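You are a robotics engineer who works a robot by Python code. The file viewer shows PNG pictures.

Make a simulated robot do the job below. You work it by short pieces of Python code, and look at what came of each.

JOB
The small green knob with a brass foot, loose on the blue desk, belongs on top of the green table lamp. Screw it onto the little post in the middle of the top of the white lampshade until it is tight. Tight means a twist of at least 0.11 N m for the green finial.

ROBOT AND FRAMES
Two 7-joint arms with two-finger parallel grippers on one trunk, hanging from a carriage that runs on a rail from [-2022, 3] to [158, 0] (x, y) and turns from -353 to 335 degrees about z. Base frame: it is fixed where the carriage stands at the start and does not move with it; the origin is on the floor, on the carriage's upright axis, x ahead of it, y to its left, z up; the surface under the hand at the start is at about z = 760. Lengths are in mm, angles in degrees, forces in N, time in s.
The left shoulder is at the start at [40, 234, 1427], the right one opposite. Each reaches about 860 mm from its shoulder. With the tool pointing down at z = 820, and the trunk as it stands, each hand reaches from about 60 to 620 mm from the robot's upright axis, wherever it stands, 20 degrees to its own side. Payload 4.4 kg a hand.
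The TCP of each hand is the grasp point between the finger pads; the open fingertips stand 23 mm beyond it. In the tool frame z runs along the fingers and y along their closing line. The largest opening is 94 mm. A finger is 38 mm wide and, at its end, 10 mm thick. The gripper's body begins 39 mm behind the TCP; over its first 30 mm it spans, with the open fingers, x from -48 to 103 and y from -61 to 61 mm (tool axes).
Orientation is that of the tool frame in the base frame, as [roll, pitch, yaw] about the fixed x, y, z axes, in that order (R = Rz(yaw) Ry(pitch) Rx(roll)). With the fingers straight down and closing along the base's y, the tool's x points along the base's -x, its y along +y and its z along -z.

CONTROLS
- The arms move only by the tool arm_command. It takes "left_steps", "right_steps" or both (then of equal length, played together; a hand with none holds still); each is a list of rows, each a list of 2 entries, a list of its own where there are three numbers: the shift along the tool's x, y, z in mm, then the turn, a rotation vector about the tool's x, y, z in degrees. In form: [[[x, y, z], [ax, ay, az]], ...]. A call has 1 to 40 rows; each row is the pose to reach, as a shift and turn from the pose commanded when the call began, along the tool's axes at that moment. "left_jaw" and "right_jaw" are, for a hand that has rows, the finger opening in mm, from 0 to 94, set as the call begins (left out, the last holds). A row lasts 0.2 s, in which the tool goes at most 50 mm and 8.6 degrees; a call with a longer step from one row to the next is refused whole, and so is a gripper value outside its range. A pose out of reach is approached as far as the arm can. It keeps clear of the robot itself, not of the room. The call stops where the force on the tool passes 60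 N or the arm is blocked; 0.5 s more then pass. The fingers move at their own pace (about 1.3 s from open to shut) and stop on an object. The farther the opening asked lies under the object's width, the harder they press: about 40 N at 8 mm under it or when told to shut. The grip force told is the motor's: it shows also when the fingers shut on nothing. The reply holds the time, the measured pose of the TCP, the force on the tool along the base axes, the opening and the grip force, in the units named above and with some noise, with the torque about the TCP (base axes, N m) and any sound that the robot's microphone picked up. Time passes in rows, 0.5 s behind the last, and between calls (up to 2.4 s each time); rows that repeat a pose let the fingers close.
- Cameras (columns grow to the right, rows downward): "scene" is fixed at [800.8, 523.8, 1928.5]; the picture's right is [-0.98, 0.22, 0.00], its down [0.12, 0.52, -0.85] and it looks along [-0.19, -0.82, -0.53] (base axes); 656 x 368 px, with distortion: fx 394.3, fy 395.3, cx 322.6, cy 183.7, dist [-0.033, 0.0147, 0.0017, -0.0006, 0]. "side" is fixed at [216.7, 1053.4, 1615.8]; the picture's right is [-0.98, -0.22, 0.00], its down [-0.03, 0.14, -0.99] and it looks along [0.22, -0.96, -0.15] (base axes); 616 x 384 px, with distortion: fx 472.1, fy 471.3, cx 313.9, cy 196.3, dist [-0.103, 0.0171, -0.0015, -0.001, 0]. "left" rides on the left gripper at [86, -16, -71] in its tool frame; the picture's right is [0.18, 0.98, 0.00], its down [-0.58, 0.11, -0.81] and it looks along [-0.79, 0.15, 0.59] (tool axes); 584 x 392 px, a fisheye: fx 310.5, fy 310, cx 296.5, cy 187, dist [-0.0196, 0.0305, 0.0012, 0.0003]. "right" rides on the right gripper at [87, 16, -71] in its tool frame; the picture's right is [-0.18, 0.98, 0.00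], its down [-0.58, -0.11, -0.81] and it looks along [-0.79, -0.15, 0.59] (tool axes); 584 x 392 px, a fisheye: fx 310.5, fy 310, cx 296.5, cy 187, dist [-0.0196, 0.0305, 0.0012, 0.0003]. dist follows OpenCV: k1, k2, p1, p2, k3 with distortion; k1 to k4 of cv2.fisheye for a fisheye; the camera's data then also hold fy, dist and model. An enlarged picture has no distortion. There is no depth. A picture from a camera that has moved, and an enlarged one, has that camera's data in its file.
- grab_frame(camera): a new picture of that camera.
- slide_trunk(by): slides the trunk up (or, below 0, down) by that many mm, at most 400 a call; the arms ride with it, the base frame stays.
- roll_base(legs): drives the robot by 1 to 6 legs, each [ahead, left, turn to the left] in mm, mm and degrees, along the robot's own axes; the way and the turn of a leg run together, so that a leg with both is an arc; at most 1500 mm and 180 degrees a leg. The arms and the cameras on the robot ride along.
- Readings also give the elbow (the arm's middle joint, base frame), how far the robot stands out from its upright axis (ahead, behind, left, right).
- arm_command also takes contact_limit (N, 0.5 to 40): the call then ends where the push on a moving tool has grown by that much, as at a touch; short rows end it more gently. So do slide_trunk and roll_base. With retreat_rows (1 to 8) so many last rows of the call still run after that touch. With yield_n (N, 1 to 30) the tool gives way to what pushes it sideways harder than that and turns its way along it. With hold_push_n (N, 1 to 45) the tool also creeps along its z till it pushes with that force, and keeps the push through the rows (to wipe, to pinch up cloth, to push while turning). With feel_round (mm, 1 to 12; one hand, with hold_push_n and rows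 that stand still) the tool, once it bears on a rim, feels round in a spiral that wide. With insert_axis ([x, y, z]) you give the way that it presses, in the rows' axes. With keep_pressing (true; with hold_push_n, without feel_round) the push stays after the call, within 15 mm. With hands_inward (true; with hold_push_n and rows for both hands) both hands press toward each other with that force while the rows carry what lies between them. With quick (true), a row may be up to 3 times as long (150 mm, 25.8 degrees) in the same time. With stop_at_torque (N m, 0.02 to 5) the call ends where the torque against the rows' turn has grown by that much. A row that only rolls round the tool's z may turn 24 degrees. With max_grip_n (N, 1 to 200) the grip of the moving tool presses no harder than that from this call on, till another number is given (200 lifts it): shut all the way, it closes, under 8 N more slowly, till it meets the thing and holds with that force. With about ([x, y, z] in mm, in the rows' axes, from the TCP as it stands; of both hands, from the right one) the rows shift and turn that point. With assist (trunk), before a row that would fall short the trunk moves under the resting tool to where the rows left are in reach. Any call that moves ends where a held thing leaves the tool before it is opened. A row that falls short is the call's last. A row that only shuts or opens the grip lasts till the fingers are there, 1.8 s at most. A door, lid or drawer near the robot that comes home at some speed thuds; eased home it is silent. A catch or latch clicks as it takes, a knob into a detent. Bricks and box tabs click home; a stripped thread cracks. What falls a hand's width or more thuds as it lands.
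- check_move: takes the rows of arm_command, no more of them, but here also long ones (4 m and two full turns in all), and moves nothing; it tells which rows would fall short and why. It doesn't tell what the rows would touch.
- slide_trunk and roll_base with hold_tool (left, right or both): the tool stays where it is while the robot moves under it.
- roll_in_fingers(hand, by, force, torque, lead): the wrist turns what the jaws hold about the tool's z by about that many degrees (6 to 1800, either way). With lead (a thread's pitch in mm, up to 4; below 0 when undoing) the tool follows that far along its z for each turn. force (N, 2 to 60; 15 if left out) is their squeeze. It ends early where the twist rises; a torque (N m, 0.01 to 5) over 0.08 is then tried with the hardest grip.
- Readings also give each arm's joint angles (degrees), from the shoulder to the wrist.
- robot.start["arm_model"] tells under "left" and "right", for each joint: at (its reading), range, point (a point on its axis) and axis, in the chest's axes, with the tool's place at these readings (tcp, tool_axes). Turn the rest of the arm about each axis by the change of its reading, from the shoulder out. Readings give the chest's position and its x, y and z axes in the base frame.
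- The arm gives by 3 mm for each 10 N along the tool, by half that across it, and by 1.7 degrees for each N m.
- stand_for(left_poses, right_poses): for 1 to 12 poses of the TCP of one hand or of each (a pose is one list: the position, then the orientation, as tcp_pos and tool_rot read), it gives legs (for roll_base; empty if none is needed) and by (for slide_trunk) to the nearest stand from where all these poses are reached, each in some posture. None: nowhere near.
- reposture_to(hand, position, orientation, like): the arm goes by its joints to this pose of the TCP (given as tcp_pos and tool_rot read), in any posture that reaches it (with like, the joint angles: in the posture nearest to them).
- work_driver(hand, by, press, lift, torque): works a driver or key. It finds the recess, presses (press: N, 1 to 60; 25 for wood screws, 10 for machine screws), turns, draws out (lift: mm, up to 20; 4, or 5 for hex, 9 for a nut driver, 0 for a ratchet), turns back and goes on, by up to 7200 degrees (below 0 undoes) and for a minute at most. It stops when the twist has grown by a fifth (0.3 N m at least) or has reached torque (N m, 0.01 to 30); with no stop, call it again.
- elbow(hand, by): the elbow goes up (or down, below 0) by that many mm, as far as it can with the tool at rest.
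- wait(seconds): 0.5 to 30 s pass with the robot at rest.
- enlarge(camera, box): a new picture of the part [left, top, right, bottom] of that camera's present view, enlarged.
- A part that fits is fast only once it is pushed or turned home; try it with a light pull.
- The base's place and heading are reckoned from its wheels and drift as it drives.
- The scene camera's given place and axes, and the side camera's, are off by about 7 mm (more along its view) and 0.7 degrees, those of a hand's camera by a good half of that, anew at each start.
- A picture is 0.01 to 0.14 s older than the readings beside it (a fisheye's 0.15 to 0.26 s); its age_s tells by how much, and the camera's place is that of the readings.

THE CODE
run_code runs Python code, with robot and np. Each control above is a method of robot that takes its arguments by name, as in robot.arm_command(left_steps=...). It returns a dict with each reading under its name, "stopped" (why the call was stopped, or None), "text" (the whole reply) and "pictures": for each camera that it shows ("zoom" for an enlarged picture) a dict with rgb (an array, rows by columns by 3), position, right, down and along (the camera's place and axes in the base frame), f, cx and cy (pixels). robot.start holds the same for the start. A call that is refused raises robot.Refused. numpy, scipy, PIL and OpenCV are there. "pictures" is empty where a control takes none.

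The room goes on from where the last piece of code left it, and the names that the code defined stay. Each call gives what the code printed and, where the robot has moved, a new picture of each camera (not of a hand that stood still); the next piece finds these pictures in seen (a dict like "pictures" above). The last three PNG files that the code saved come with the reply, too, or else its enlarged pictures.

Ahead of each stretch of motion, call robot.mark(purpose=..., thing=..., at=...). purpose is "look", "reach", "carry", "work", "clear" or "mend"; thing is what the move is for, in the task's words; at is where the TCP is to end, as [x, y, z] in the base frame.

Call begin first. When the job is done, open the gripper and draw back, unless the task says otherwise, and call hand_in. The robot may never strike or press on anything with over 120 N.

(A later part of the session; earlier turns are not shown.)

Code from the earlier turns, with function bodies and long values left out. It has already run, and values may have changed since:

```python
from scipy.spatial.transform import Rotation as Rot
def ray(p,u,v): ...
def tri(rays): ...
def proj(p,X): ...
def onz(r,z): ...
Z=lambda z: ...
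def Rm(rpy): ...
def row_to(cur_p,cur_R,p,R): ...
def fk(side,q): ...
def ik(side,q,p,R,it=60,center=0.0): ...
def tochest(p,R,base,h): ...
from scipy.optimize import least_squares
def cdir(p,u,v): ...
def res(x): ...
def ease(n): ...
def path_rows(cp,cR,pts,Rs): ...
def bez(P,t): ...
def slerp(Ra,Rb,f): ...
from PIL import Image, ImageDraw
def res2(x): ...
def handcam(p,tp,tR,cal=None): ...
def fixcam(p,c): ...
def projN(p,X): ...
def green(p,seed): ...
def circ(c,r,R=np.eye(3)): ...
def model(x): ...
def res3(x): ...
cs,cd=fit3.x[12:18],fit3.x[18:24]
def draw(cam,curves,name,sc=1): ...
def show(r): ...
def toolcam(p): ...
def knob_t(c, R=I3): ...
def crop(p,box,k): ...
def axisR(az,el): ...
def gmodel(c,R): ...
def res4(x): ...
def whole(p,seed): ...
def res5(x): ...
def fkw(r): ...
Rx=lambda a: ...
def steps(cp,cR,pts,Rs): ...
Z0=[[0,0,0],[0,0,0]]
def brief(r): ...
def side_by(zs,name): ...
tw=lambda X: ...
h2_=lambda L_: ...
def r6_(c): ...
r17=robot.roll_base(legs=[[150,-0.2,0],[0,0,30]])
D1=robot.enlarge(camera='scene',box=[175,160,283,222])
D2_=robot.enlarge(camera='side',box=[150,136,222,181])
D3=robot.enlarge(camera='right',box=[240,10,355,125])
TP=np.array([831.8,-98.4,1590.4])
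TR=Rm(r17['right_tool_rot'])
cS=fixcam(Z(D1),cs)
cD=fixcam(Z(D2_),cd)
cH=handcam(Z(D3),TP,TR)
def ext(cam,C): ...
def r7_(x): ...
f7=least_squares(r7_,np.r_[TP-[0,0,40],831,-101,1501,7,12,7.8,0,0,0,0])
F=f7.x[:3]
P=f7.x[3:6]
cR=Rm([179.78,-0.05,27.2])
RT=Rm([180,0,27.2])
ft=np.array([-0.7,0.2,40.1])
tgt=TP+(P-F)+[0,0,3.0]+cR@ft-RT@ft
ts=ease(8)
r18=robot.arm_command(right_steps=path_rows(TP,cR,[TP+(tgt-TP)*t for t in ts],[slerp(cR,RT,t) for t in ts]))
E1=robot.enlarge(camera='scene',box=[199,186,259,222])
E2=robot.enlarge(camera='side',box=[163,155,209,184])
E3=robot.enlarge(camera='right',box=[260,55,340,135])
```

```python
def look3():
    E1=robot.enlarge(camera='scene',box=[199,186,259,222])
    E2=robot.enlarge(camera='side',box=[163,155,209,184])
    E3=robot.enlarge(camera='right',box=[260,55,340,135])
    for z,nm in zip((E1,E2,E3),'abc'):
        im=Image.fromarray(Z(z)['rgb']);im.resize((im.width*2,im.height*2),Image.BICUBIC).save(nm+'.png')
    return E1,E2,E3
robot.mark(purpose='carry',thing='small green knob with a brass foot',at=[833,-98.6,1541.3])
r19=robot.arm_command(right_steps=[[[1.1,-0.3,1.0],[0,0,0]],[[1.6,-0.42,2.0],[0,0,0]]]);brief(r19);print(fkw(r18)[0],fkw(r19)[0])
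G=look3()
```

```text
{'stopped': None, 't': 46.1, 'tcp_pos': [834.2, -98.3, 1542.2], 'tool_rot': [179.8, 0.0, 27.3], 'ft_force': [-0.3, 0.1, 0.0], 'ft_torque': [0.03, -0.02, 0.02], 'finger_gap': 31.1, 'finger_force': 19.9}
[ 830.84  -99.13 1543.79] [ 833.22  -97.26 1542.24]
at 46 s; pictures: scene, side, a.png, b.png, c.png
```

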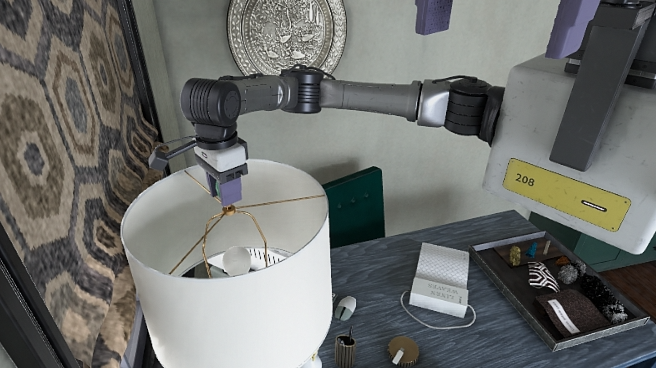

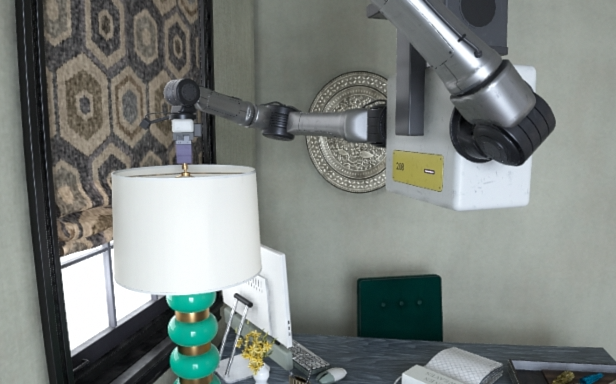

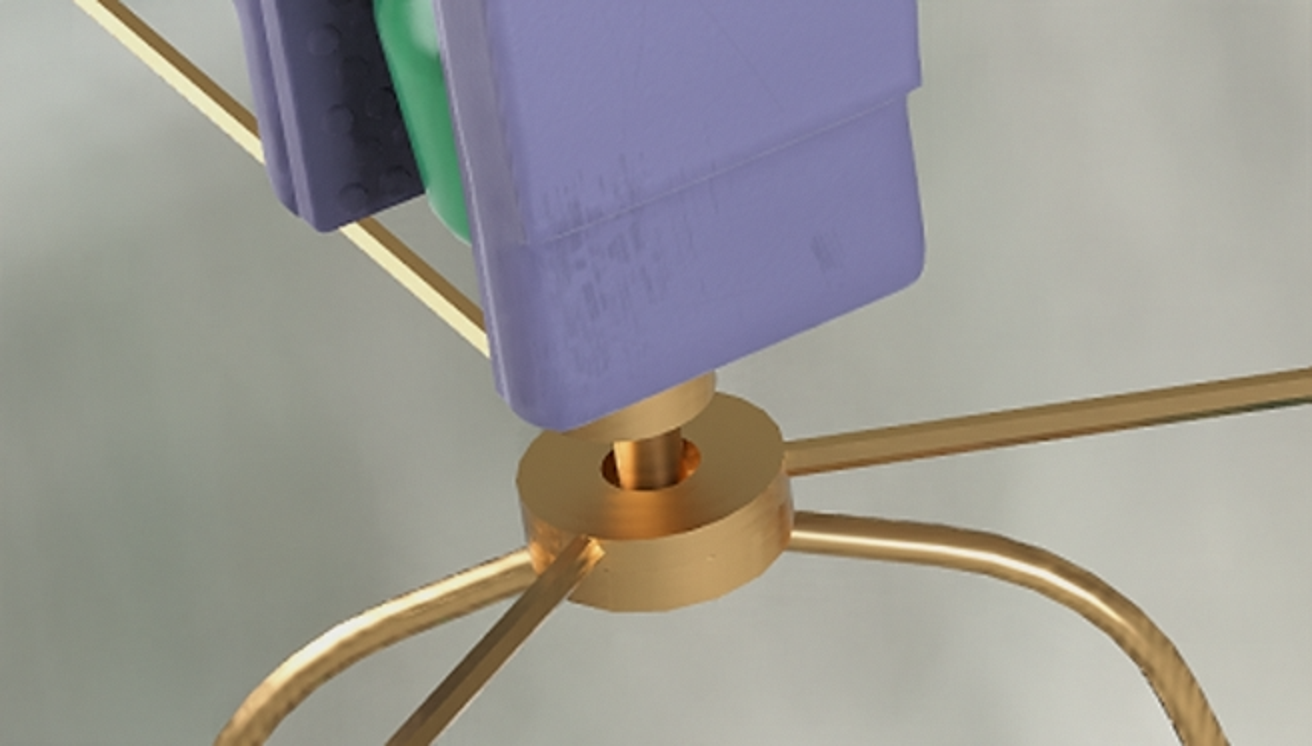

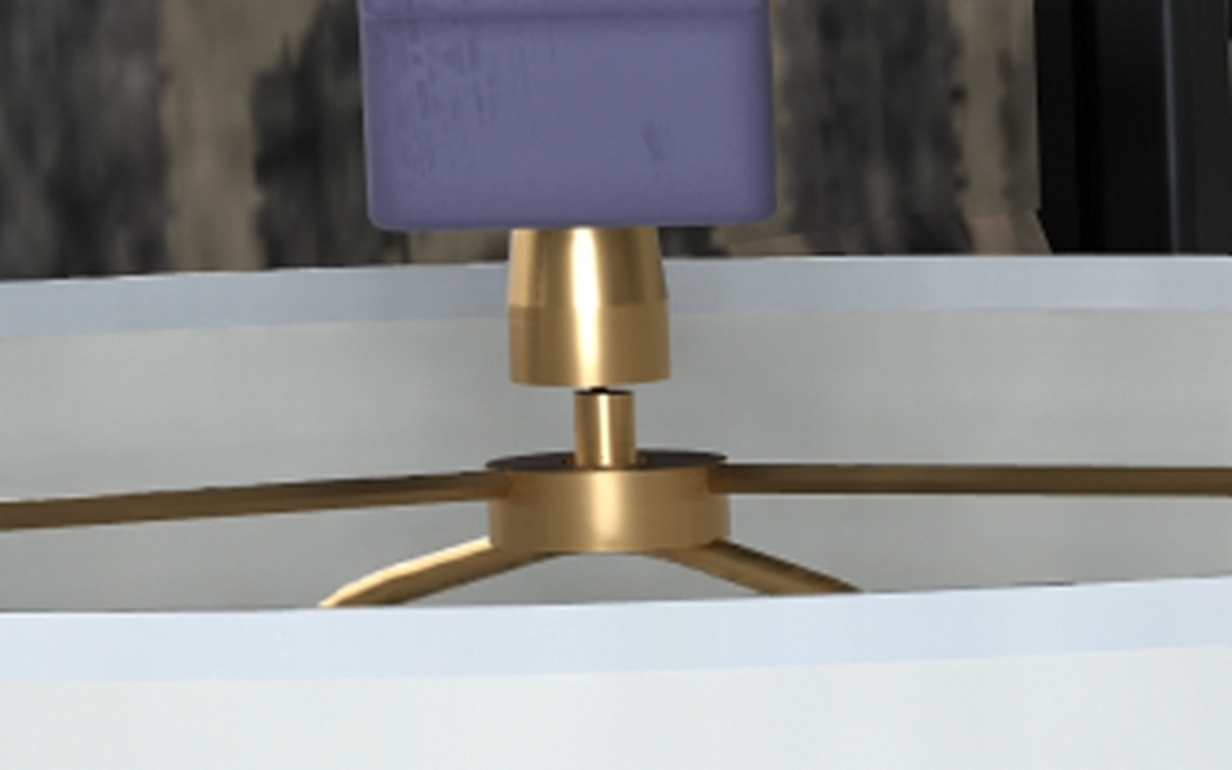

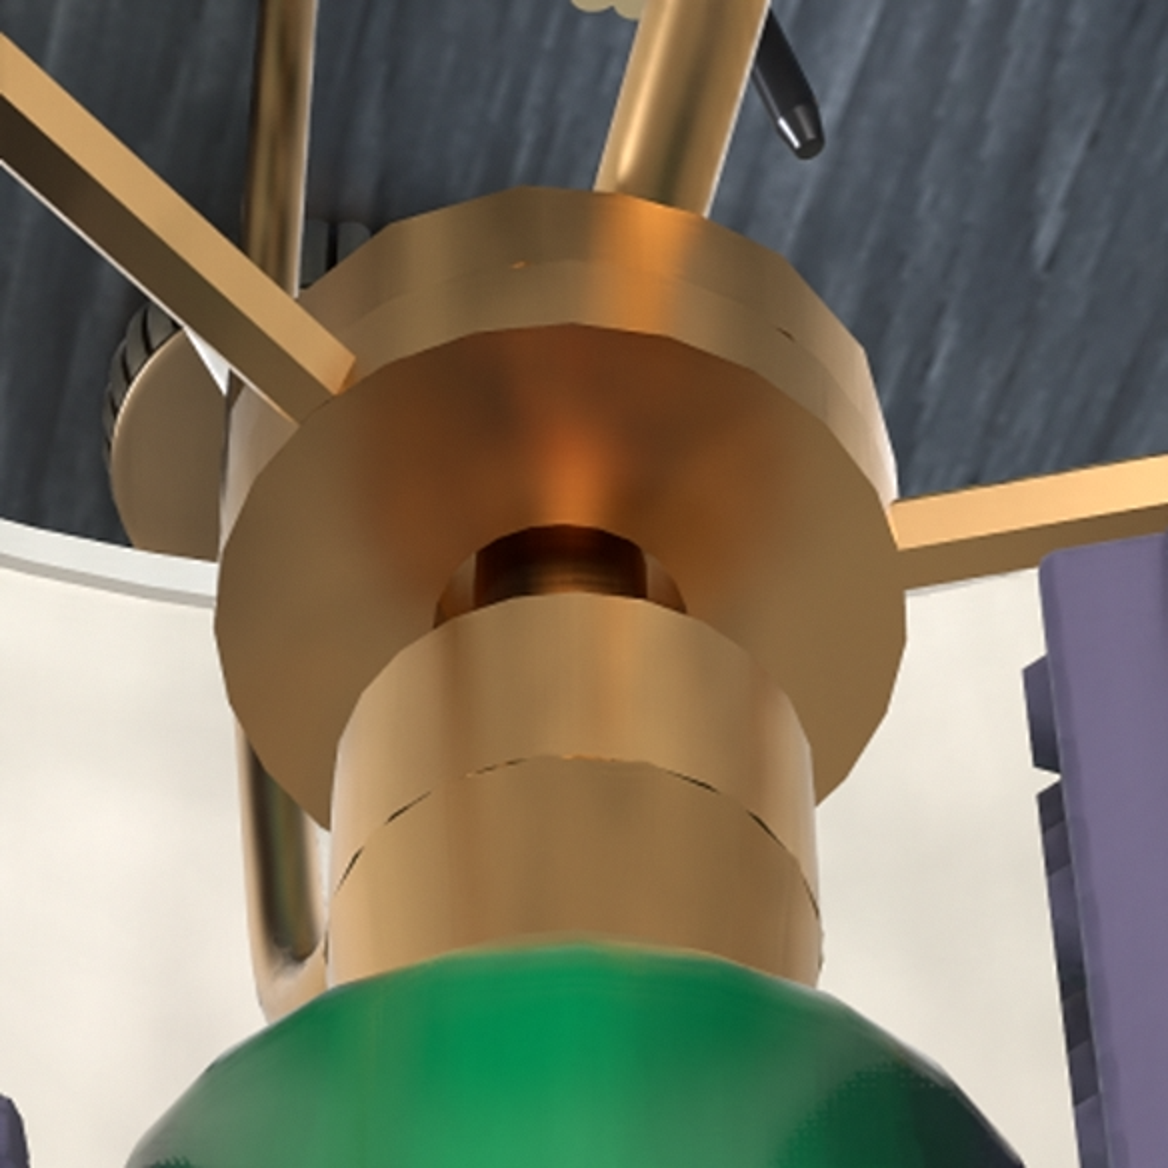

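```python
print(r19['chest position'],r19['chest axes'],r19['right_joint angles'])
robot.mark(purpose='carry',thing='small green knob with a brass foot',at=[832.5,-98.5,1541.5])
r20=robot.arm_command(right_steps=[[[-1.4,-0.6,0.2],[0,0,0]]]);brief(r20);print(fkw(r20)[0],r20['chest position'],r20['right_joint angles'])
G=look3()
```

```text
[150.5, 0.6, 1616.9] [[0.8636, 0.5042, 0.0], [-0.5042, 0.8636, 0.0001], [0.0, -0.0001, 1.0]] [90.0, 61.2, -75.8, 89.1, 89.6, -104.4, -149.1]
{'stopped': None, 't': 46.5, 'tcp_pos': [832.5, -97.8, 1541.3], 'tool_rot': [179.8, 0.0, 27.3], 'ft_force': [-0.6, -0.2, -1.2], 'ft_torque': [0.0, -0.02, 0.01], 'finger_gap': 31.1, 'finger_force': 20.1}
[ 831.8   -97.56 1542.02] [150.5, 0.5, 1616.9] [89.9, 61.4, -75.7, 89.5, 89.7, -104.3, -149.0]
at 47 s; pictures: scene, side, a.png, b.png, c.png
```

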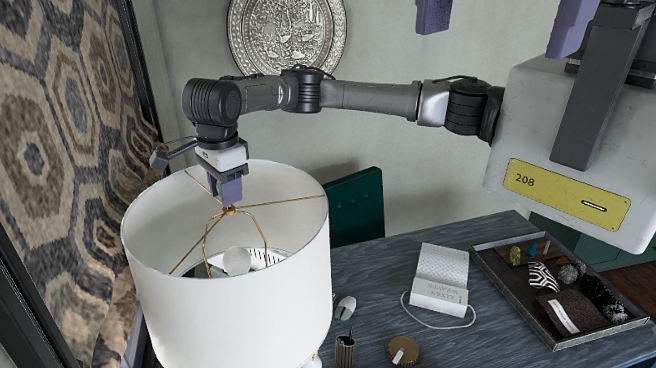

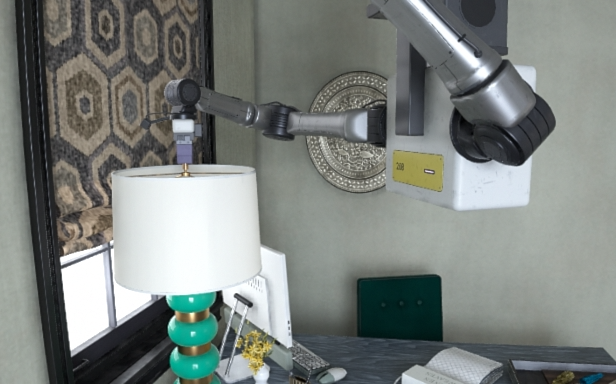

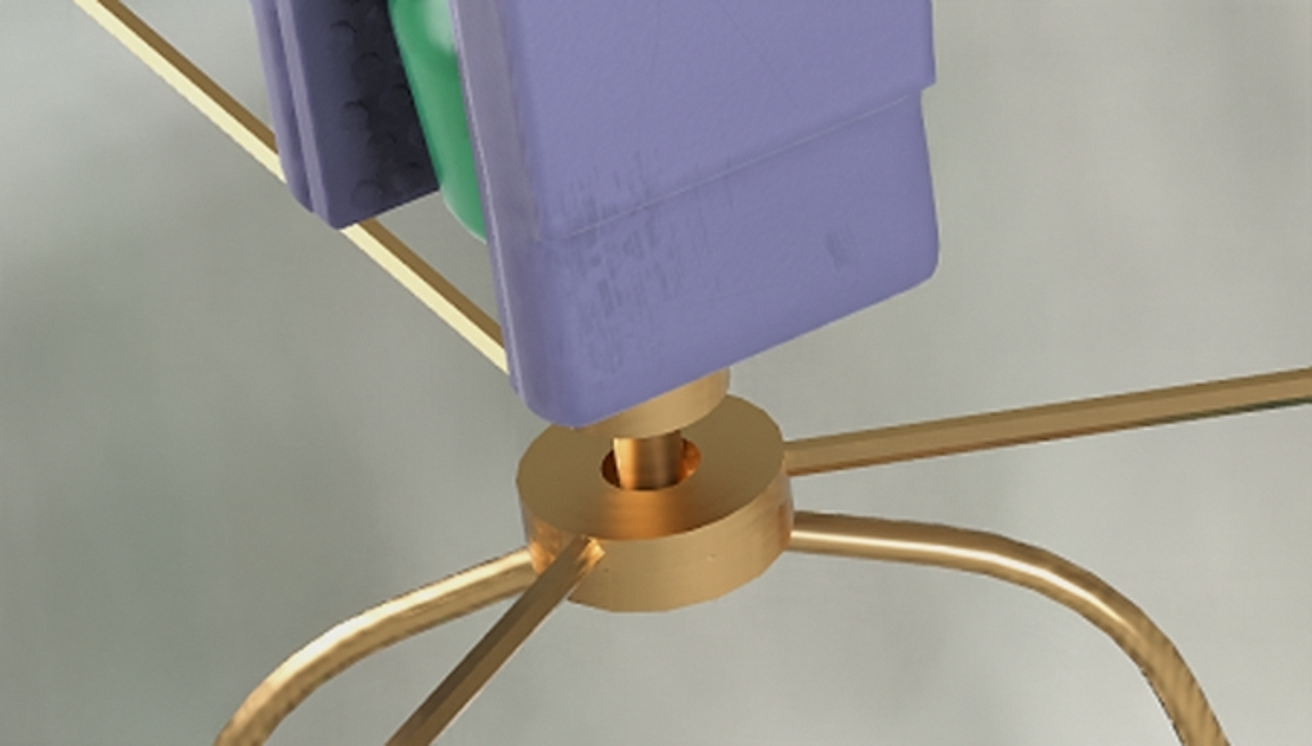

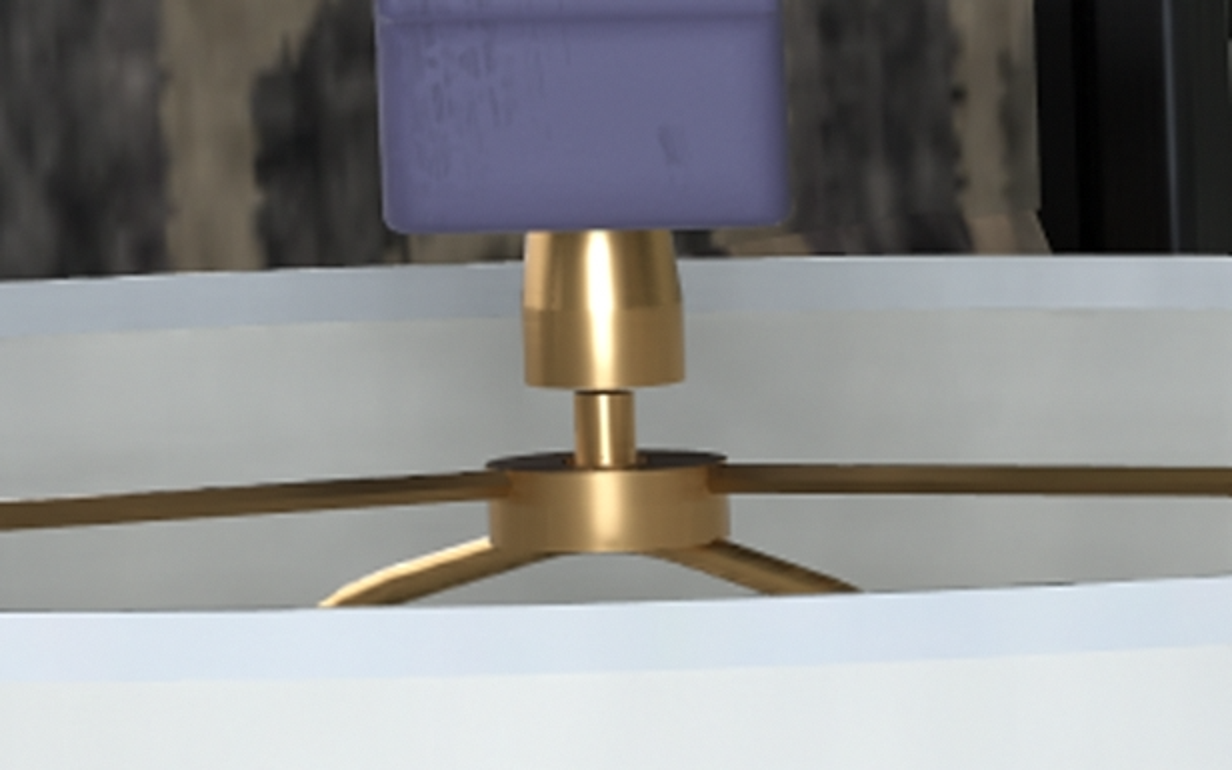

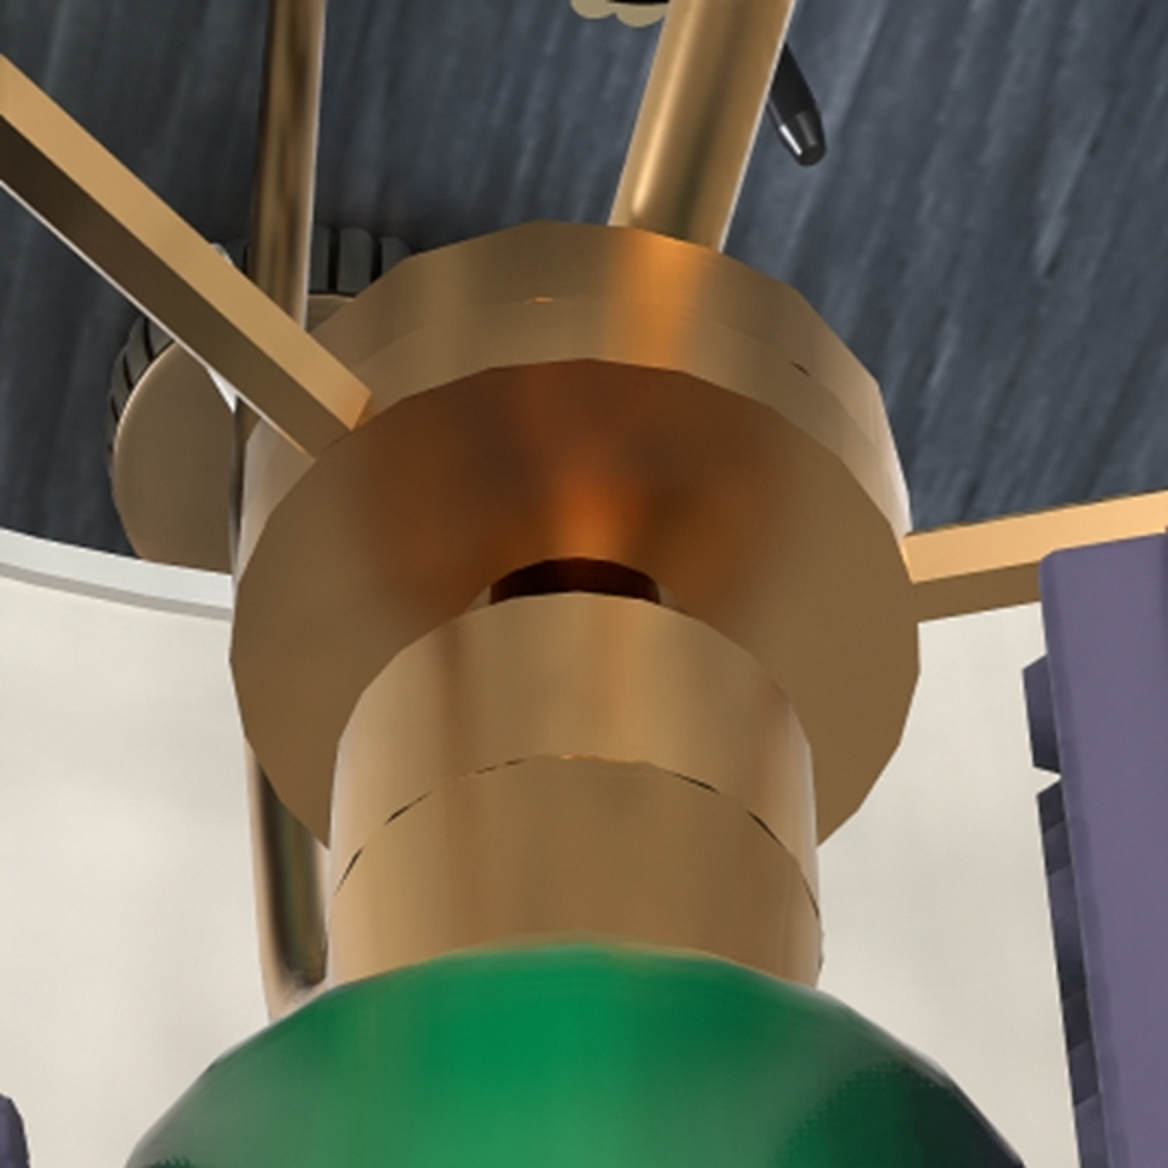

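```python
robot.mark(purpose='carry',thing='small green knob with a brass foot',at=[832.5,-98.5,1538.5])
r21=robot.arm_command(right_steps=[[[0,0,float(h)],[0,0,0]] for h in np.arange(0.5,6.1,0.5)],contact_limit=3.0);show(r21);print(fkw(r21)[0])
G=look3()
```

```text
t: 49.2
right_tcp_pos: [832.6, -98.0, 1536.6]
right_tool_rot: [179.9, 0.0, 27.3]
right_ft_force: [0.7, 0.5, -1.0]
right_ft_torque: [0.04, 0.02, -0.01]
right_finger_gap: 31.1
right_finger_force: 20.0
right_joint angles: [89.3, 61.6, -75.8, 89.6, 89.5, -103.7, -149.0]
right_elbow: [639.1, -352.1, 1621.2]
right joints allow a turn about the tool's z of: [320.0, -20.0]
trunk travel left (down, up): [-753.0, 17.0]
robot x, y, heading: [150.2, -2.1, 30.2]
stands out: [654.0, 94.0, 296.0, 622.0]
chest position: [150.6, 0.5, 1616.9]
chest axes: [[0.8636, 0.5042, 0.0], [-0.5042, 0.8636, -0.0001], [0.0, 0.0, 1.0]]
stopped in row 11 (right hand): the force on the tool changed by as much as was asked; the commanded pose now lies on the row's line, as far along as the tool got
stopped: stopped in row 11 (right hand): the force on the tool changed by as much as was asked; the commanded pose now lies on the row's line, as far along as the tool got
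[ 832.39  -98.46 1536.31]
at 49 s; pictures: scene, right, side, a.png, b.png, c.png
```

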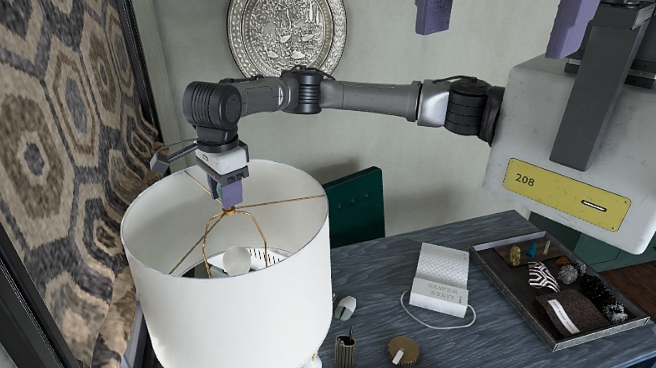

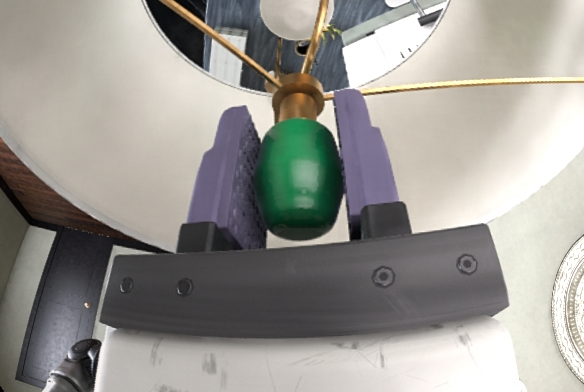

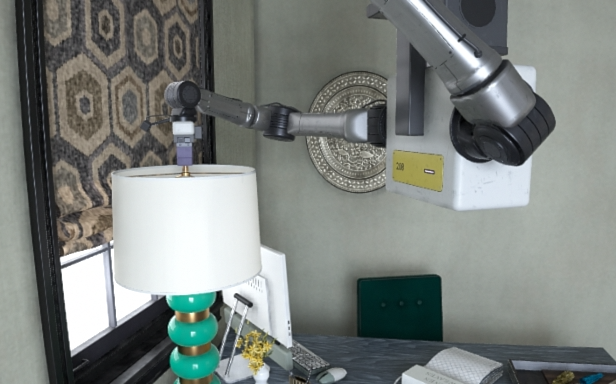

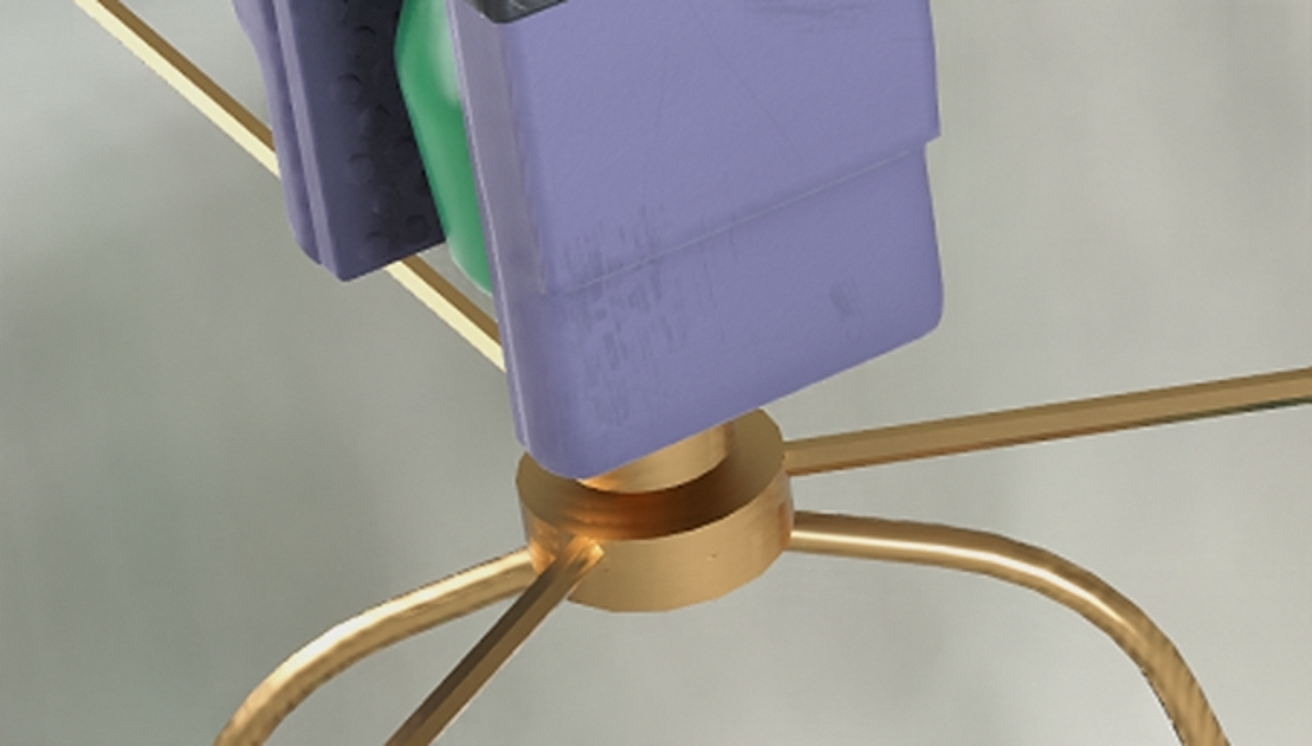

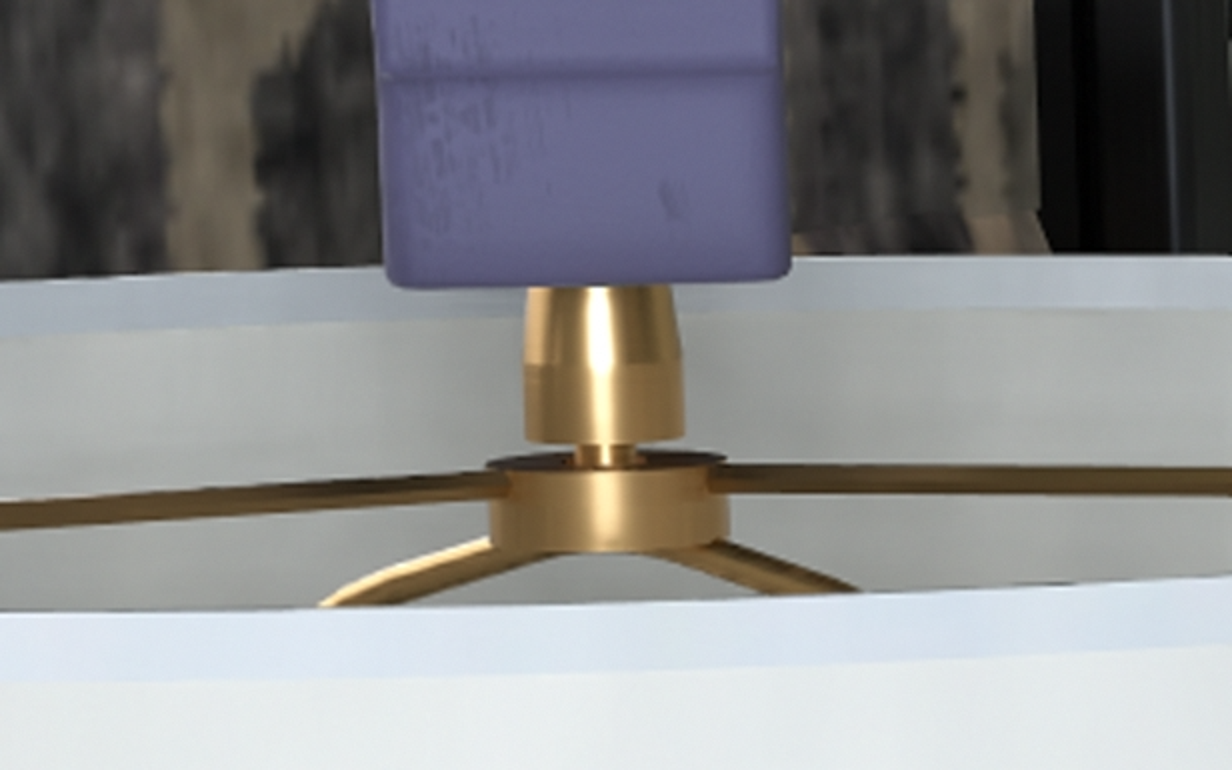

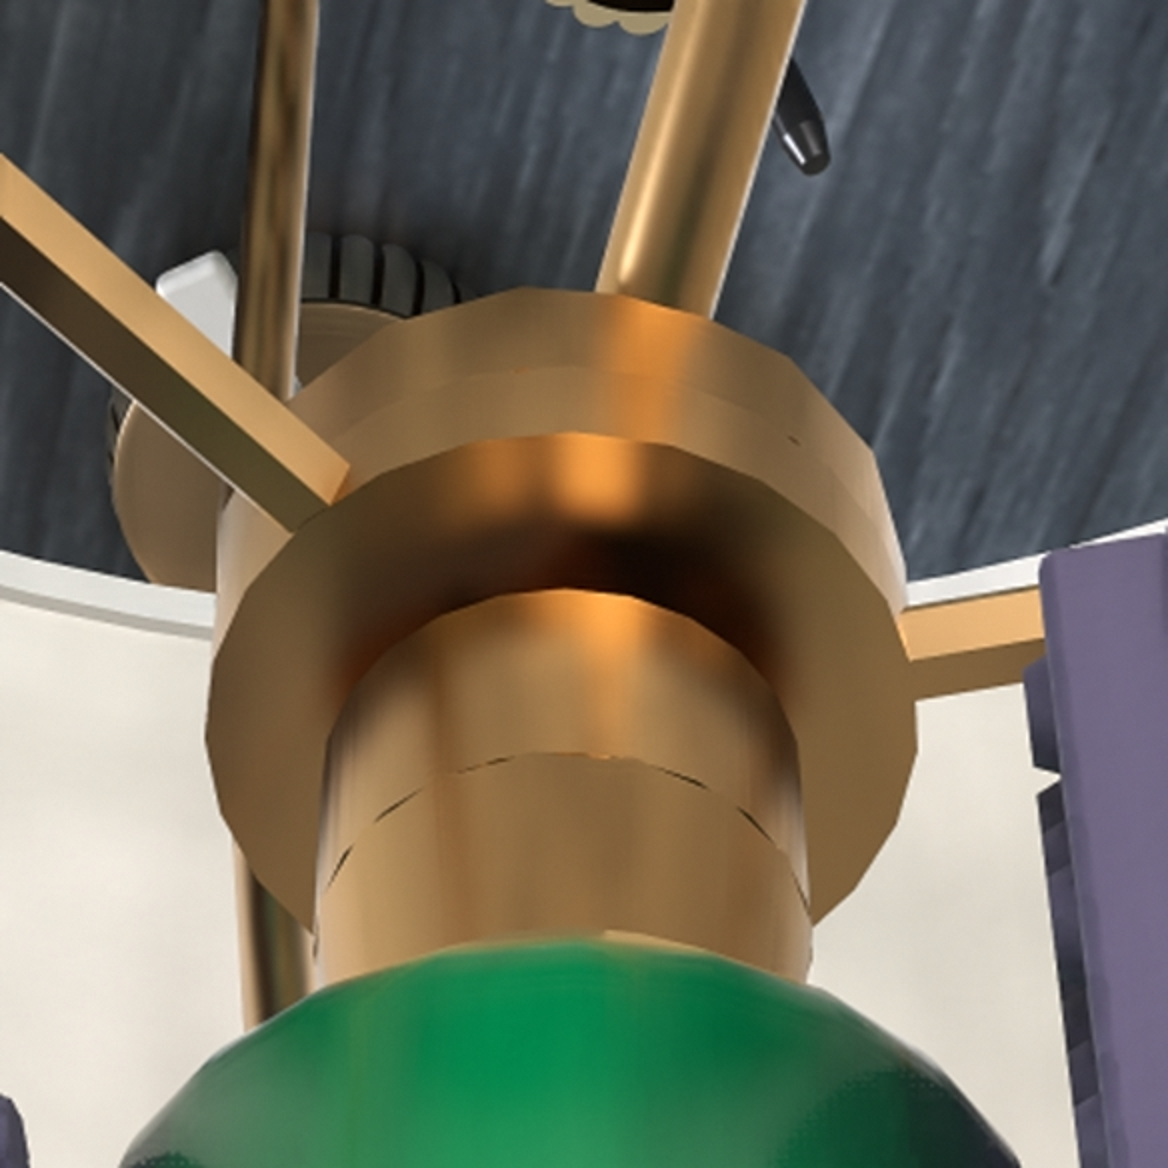

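```python
ax=np.array([-0.9,-0.15,0])
angs=np.cumsum(np.r_[3,6,[8.3]*35,6,3])
rows=[[list(map(float,ax-Rm([0,0,a])@ax)),[0,0,float(a)]] for a in angs]
ck=robot.check_move(right_steps=rows)['text'];print(ck,angs[-1])
if ck.startswith('every'):
    robot.mark(purpose='work',thing='small green knob with a brass foot',at=[831.5,-98.5,1535.6])
    r22=robot.arm_command(right_steps=rows,hold_push_n=3,stop_at_torque=0.1);show(r22);print(fkw(r22)[0])
    G=look3()
```

```text
every row is in reach 308.50000000000017
t: 57.5
right_tcp_pos: [831.7, -97.8, 1535.4]
right_tool_rot: [179.8, 0.1, 78.4]
right_ft_force: [-1.1, 0.1, 3.2]
right_ft_torque: [0.02, -0.01, 0.01]
right_finger_gap: 31.1
right_finger_force: 19.9
right_joint angles: [79.2, 59.7, -61.1, 89.8, 84.1, -109.5, 159.5]
right_elbow: [644.5, -342.9, 1590.0]
right joints allow a turn about the tool's z of: [10.0, -330.0]
trunk travel left (down, up): [-753.0, 17.0]
robot x, y, heading: [150.2, -2.1, 30.2]
stands out: [637.0, 94.0, 296.0, 621.0]
chest position: [150.7, 0.5, 1616.9]
chest axes: [[0.8636, 0.5042, 0.0001], [-0.5042, 0.8636, -0.0001], [-0.0002, 0.0, 1.0]]
stopped: None
[ 831.92  -97.91 1535.32]
at 57 s; pictures: scene, right, side, a.png, b.png, c.png
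```

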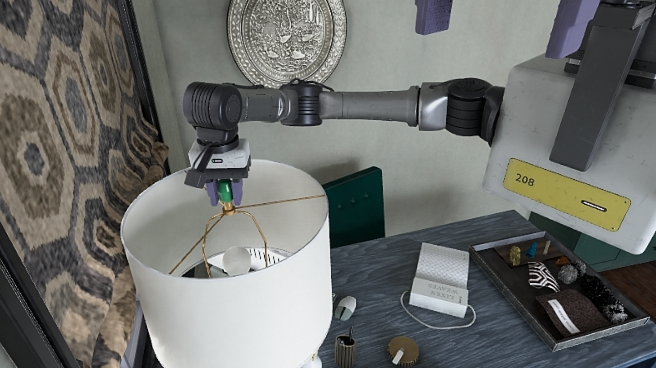

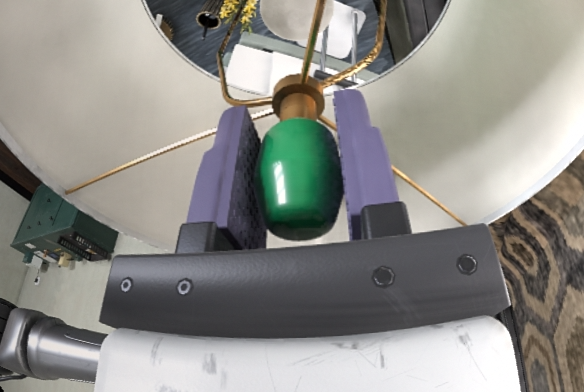

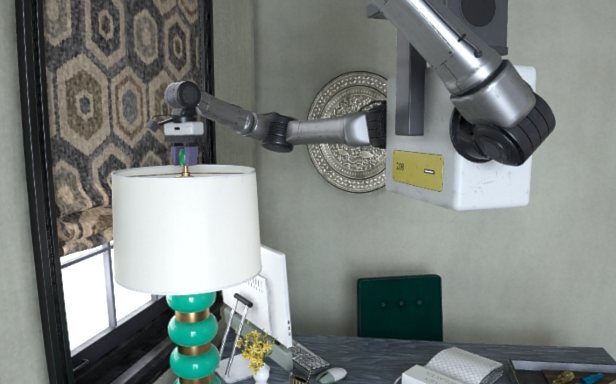

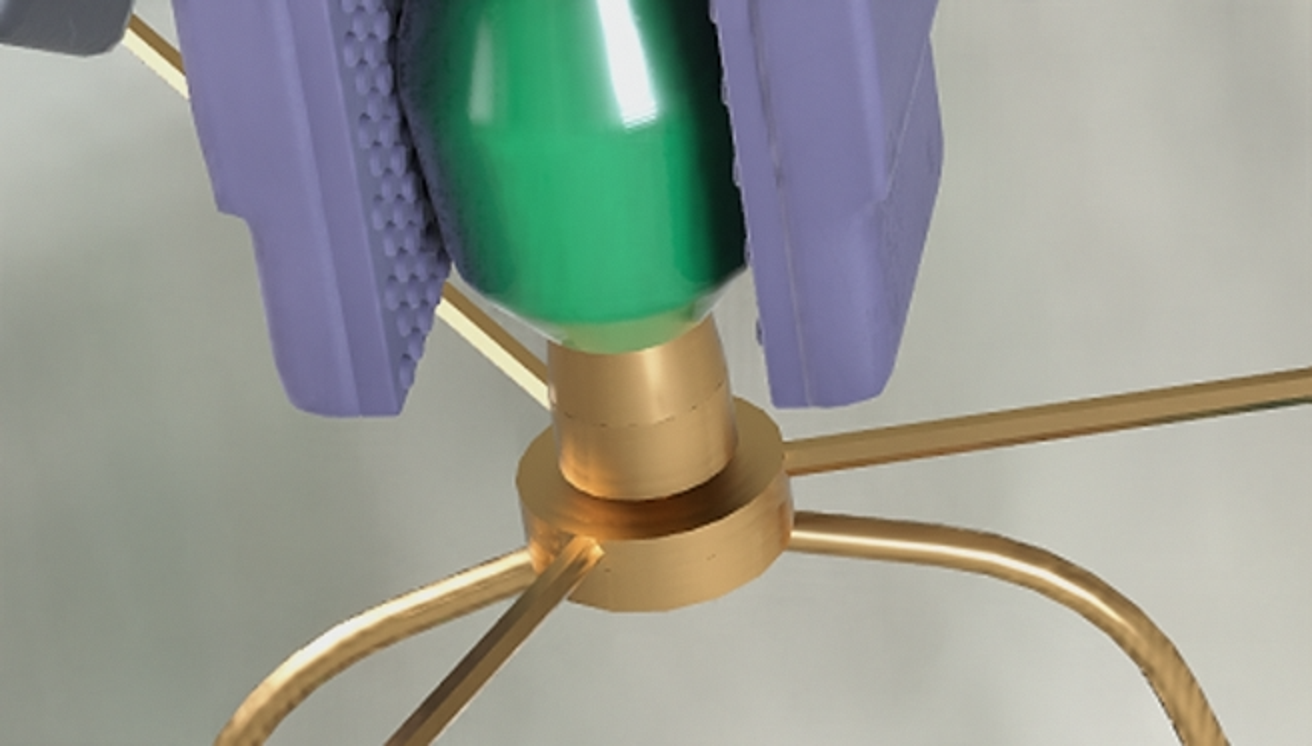

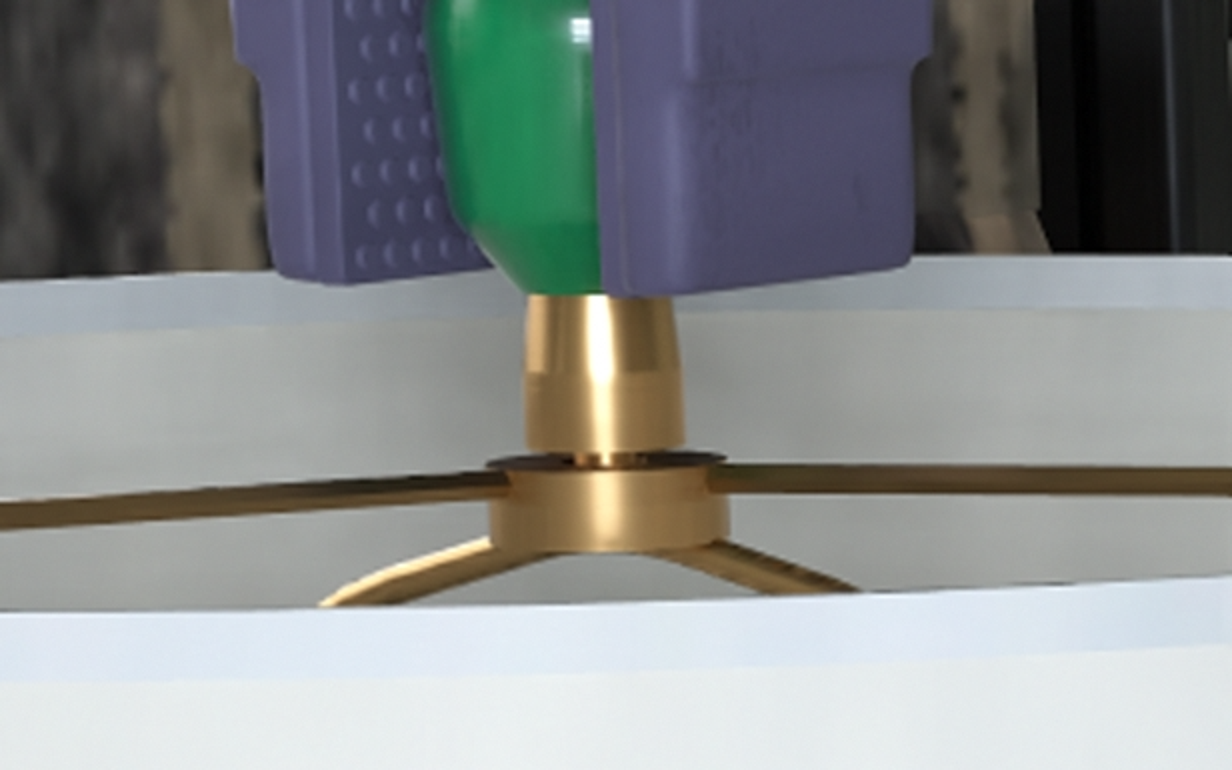

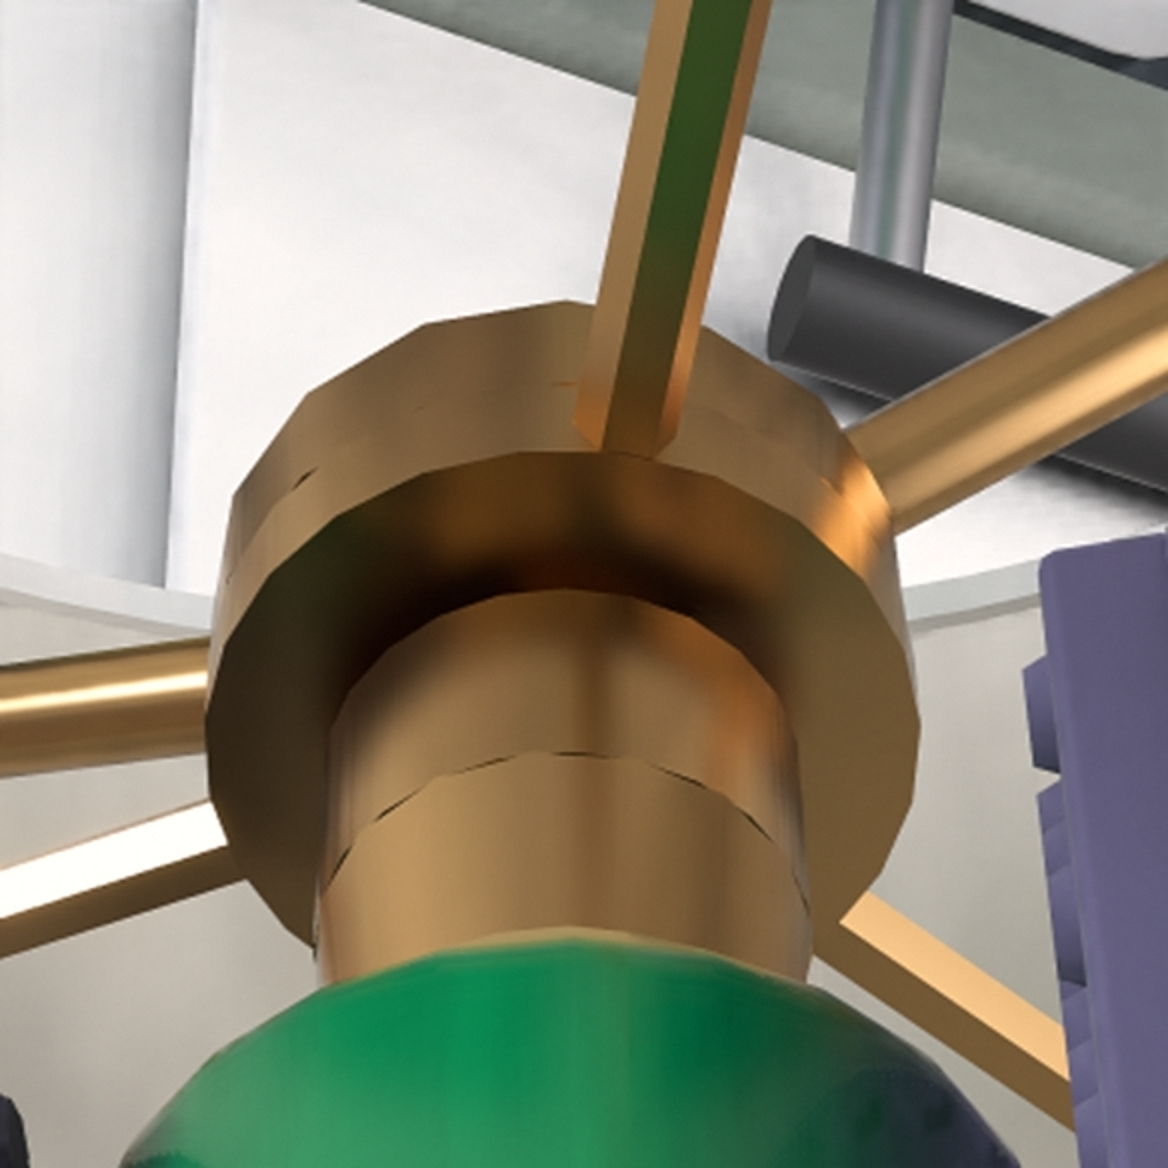

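```python
robot.mark(purpose='work',thing='small green knob with a brass foot',at=[831.4,-98.6,1533.5])
r23=robot.arm_command(right_steps=[Z0],right_jaw=41);brief(r23)
angs=-np.cumsum([6,16,22,22,22,16,6])
r24=robot.arm_command(right_steps=[[[-0.9,-0.15,-0.8],[0,0,float(a)]] for a in angs]);brief(r24);print(fkw(r24)[0],r24['right_joint angles'])
G=look3()
```

```text
{'stopped': None, 't': 58.2, 'tcp_pos': [832.8, -97.8, 1534.5], 'tool_rot': [-179.9, 0.1, 78.7], 'ft_force': [0.1, 0.4, 1.2], 'mean force': [-0.08, 0.11, 1.1], 'ft_torque': [0.0, 0.02, -0.03], 'finger_gap': 40.9, 'finger_force': 0.0}
{'stopped': None, 't': 60.1, 'tcp_pos': [830.8, -99.5, 1535.2], 'tool_rot': [-180.0, -0.2, -171.2], 'ft_force': [0.4, 0.2, 0.7], 'ft_torque': [0.03, 0.02, -0.04], 'finger_gap': 40.9, 'finger_force': 0.1}
[ 830.8   -98.75 1535.03] [82.1, 60.6, -65.5, 89.9, 86.1, -107.7, 49.4]
at 60 s; pictures: scene, right, side, a.png, b.png, c.png
```

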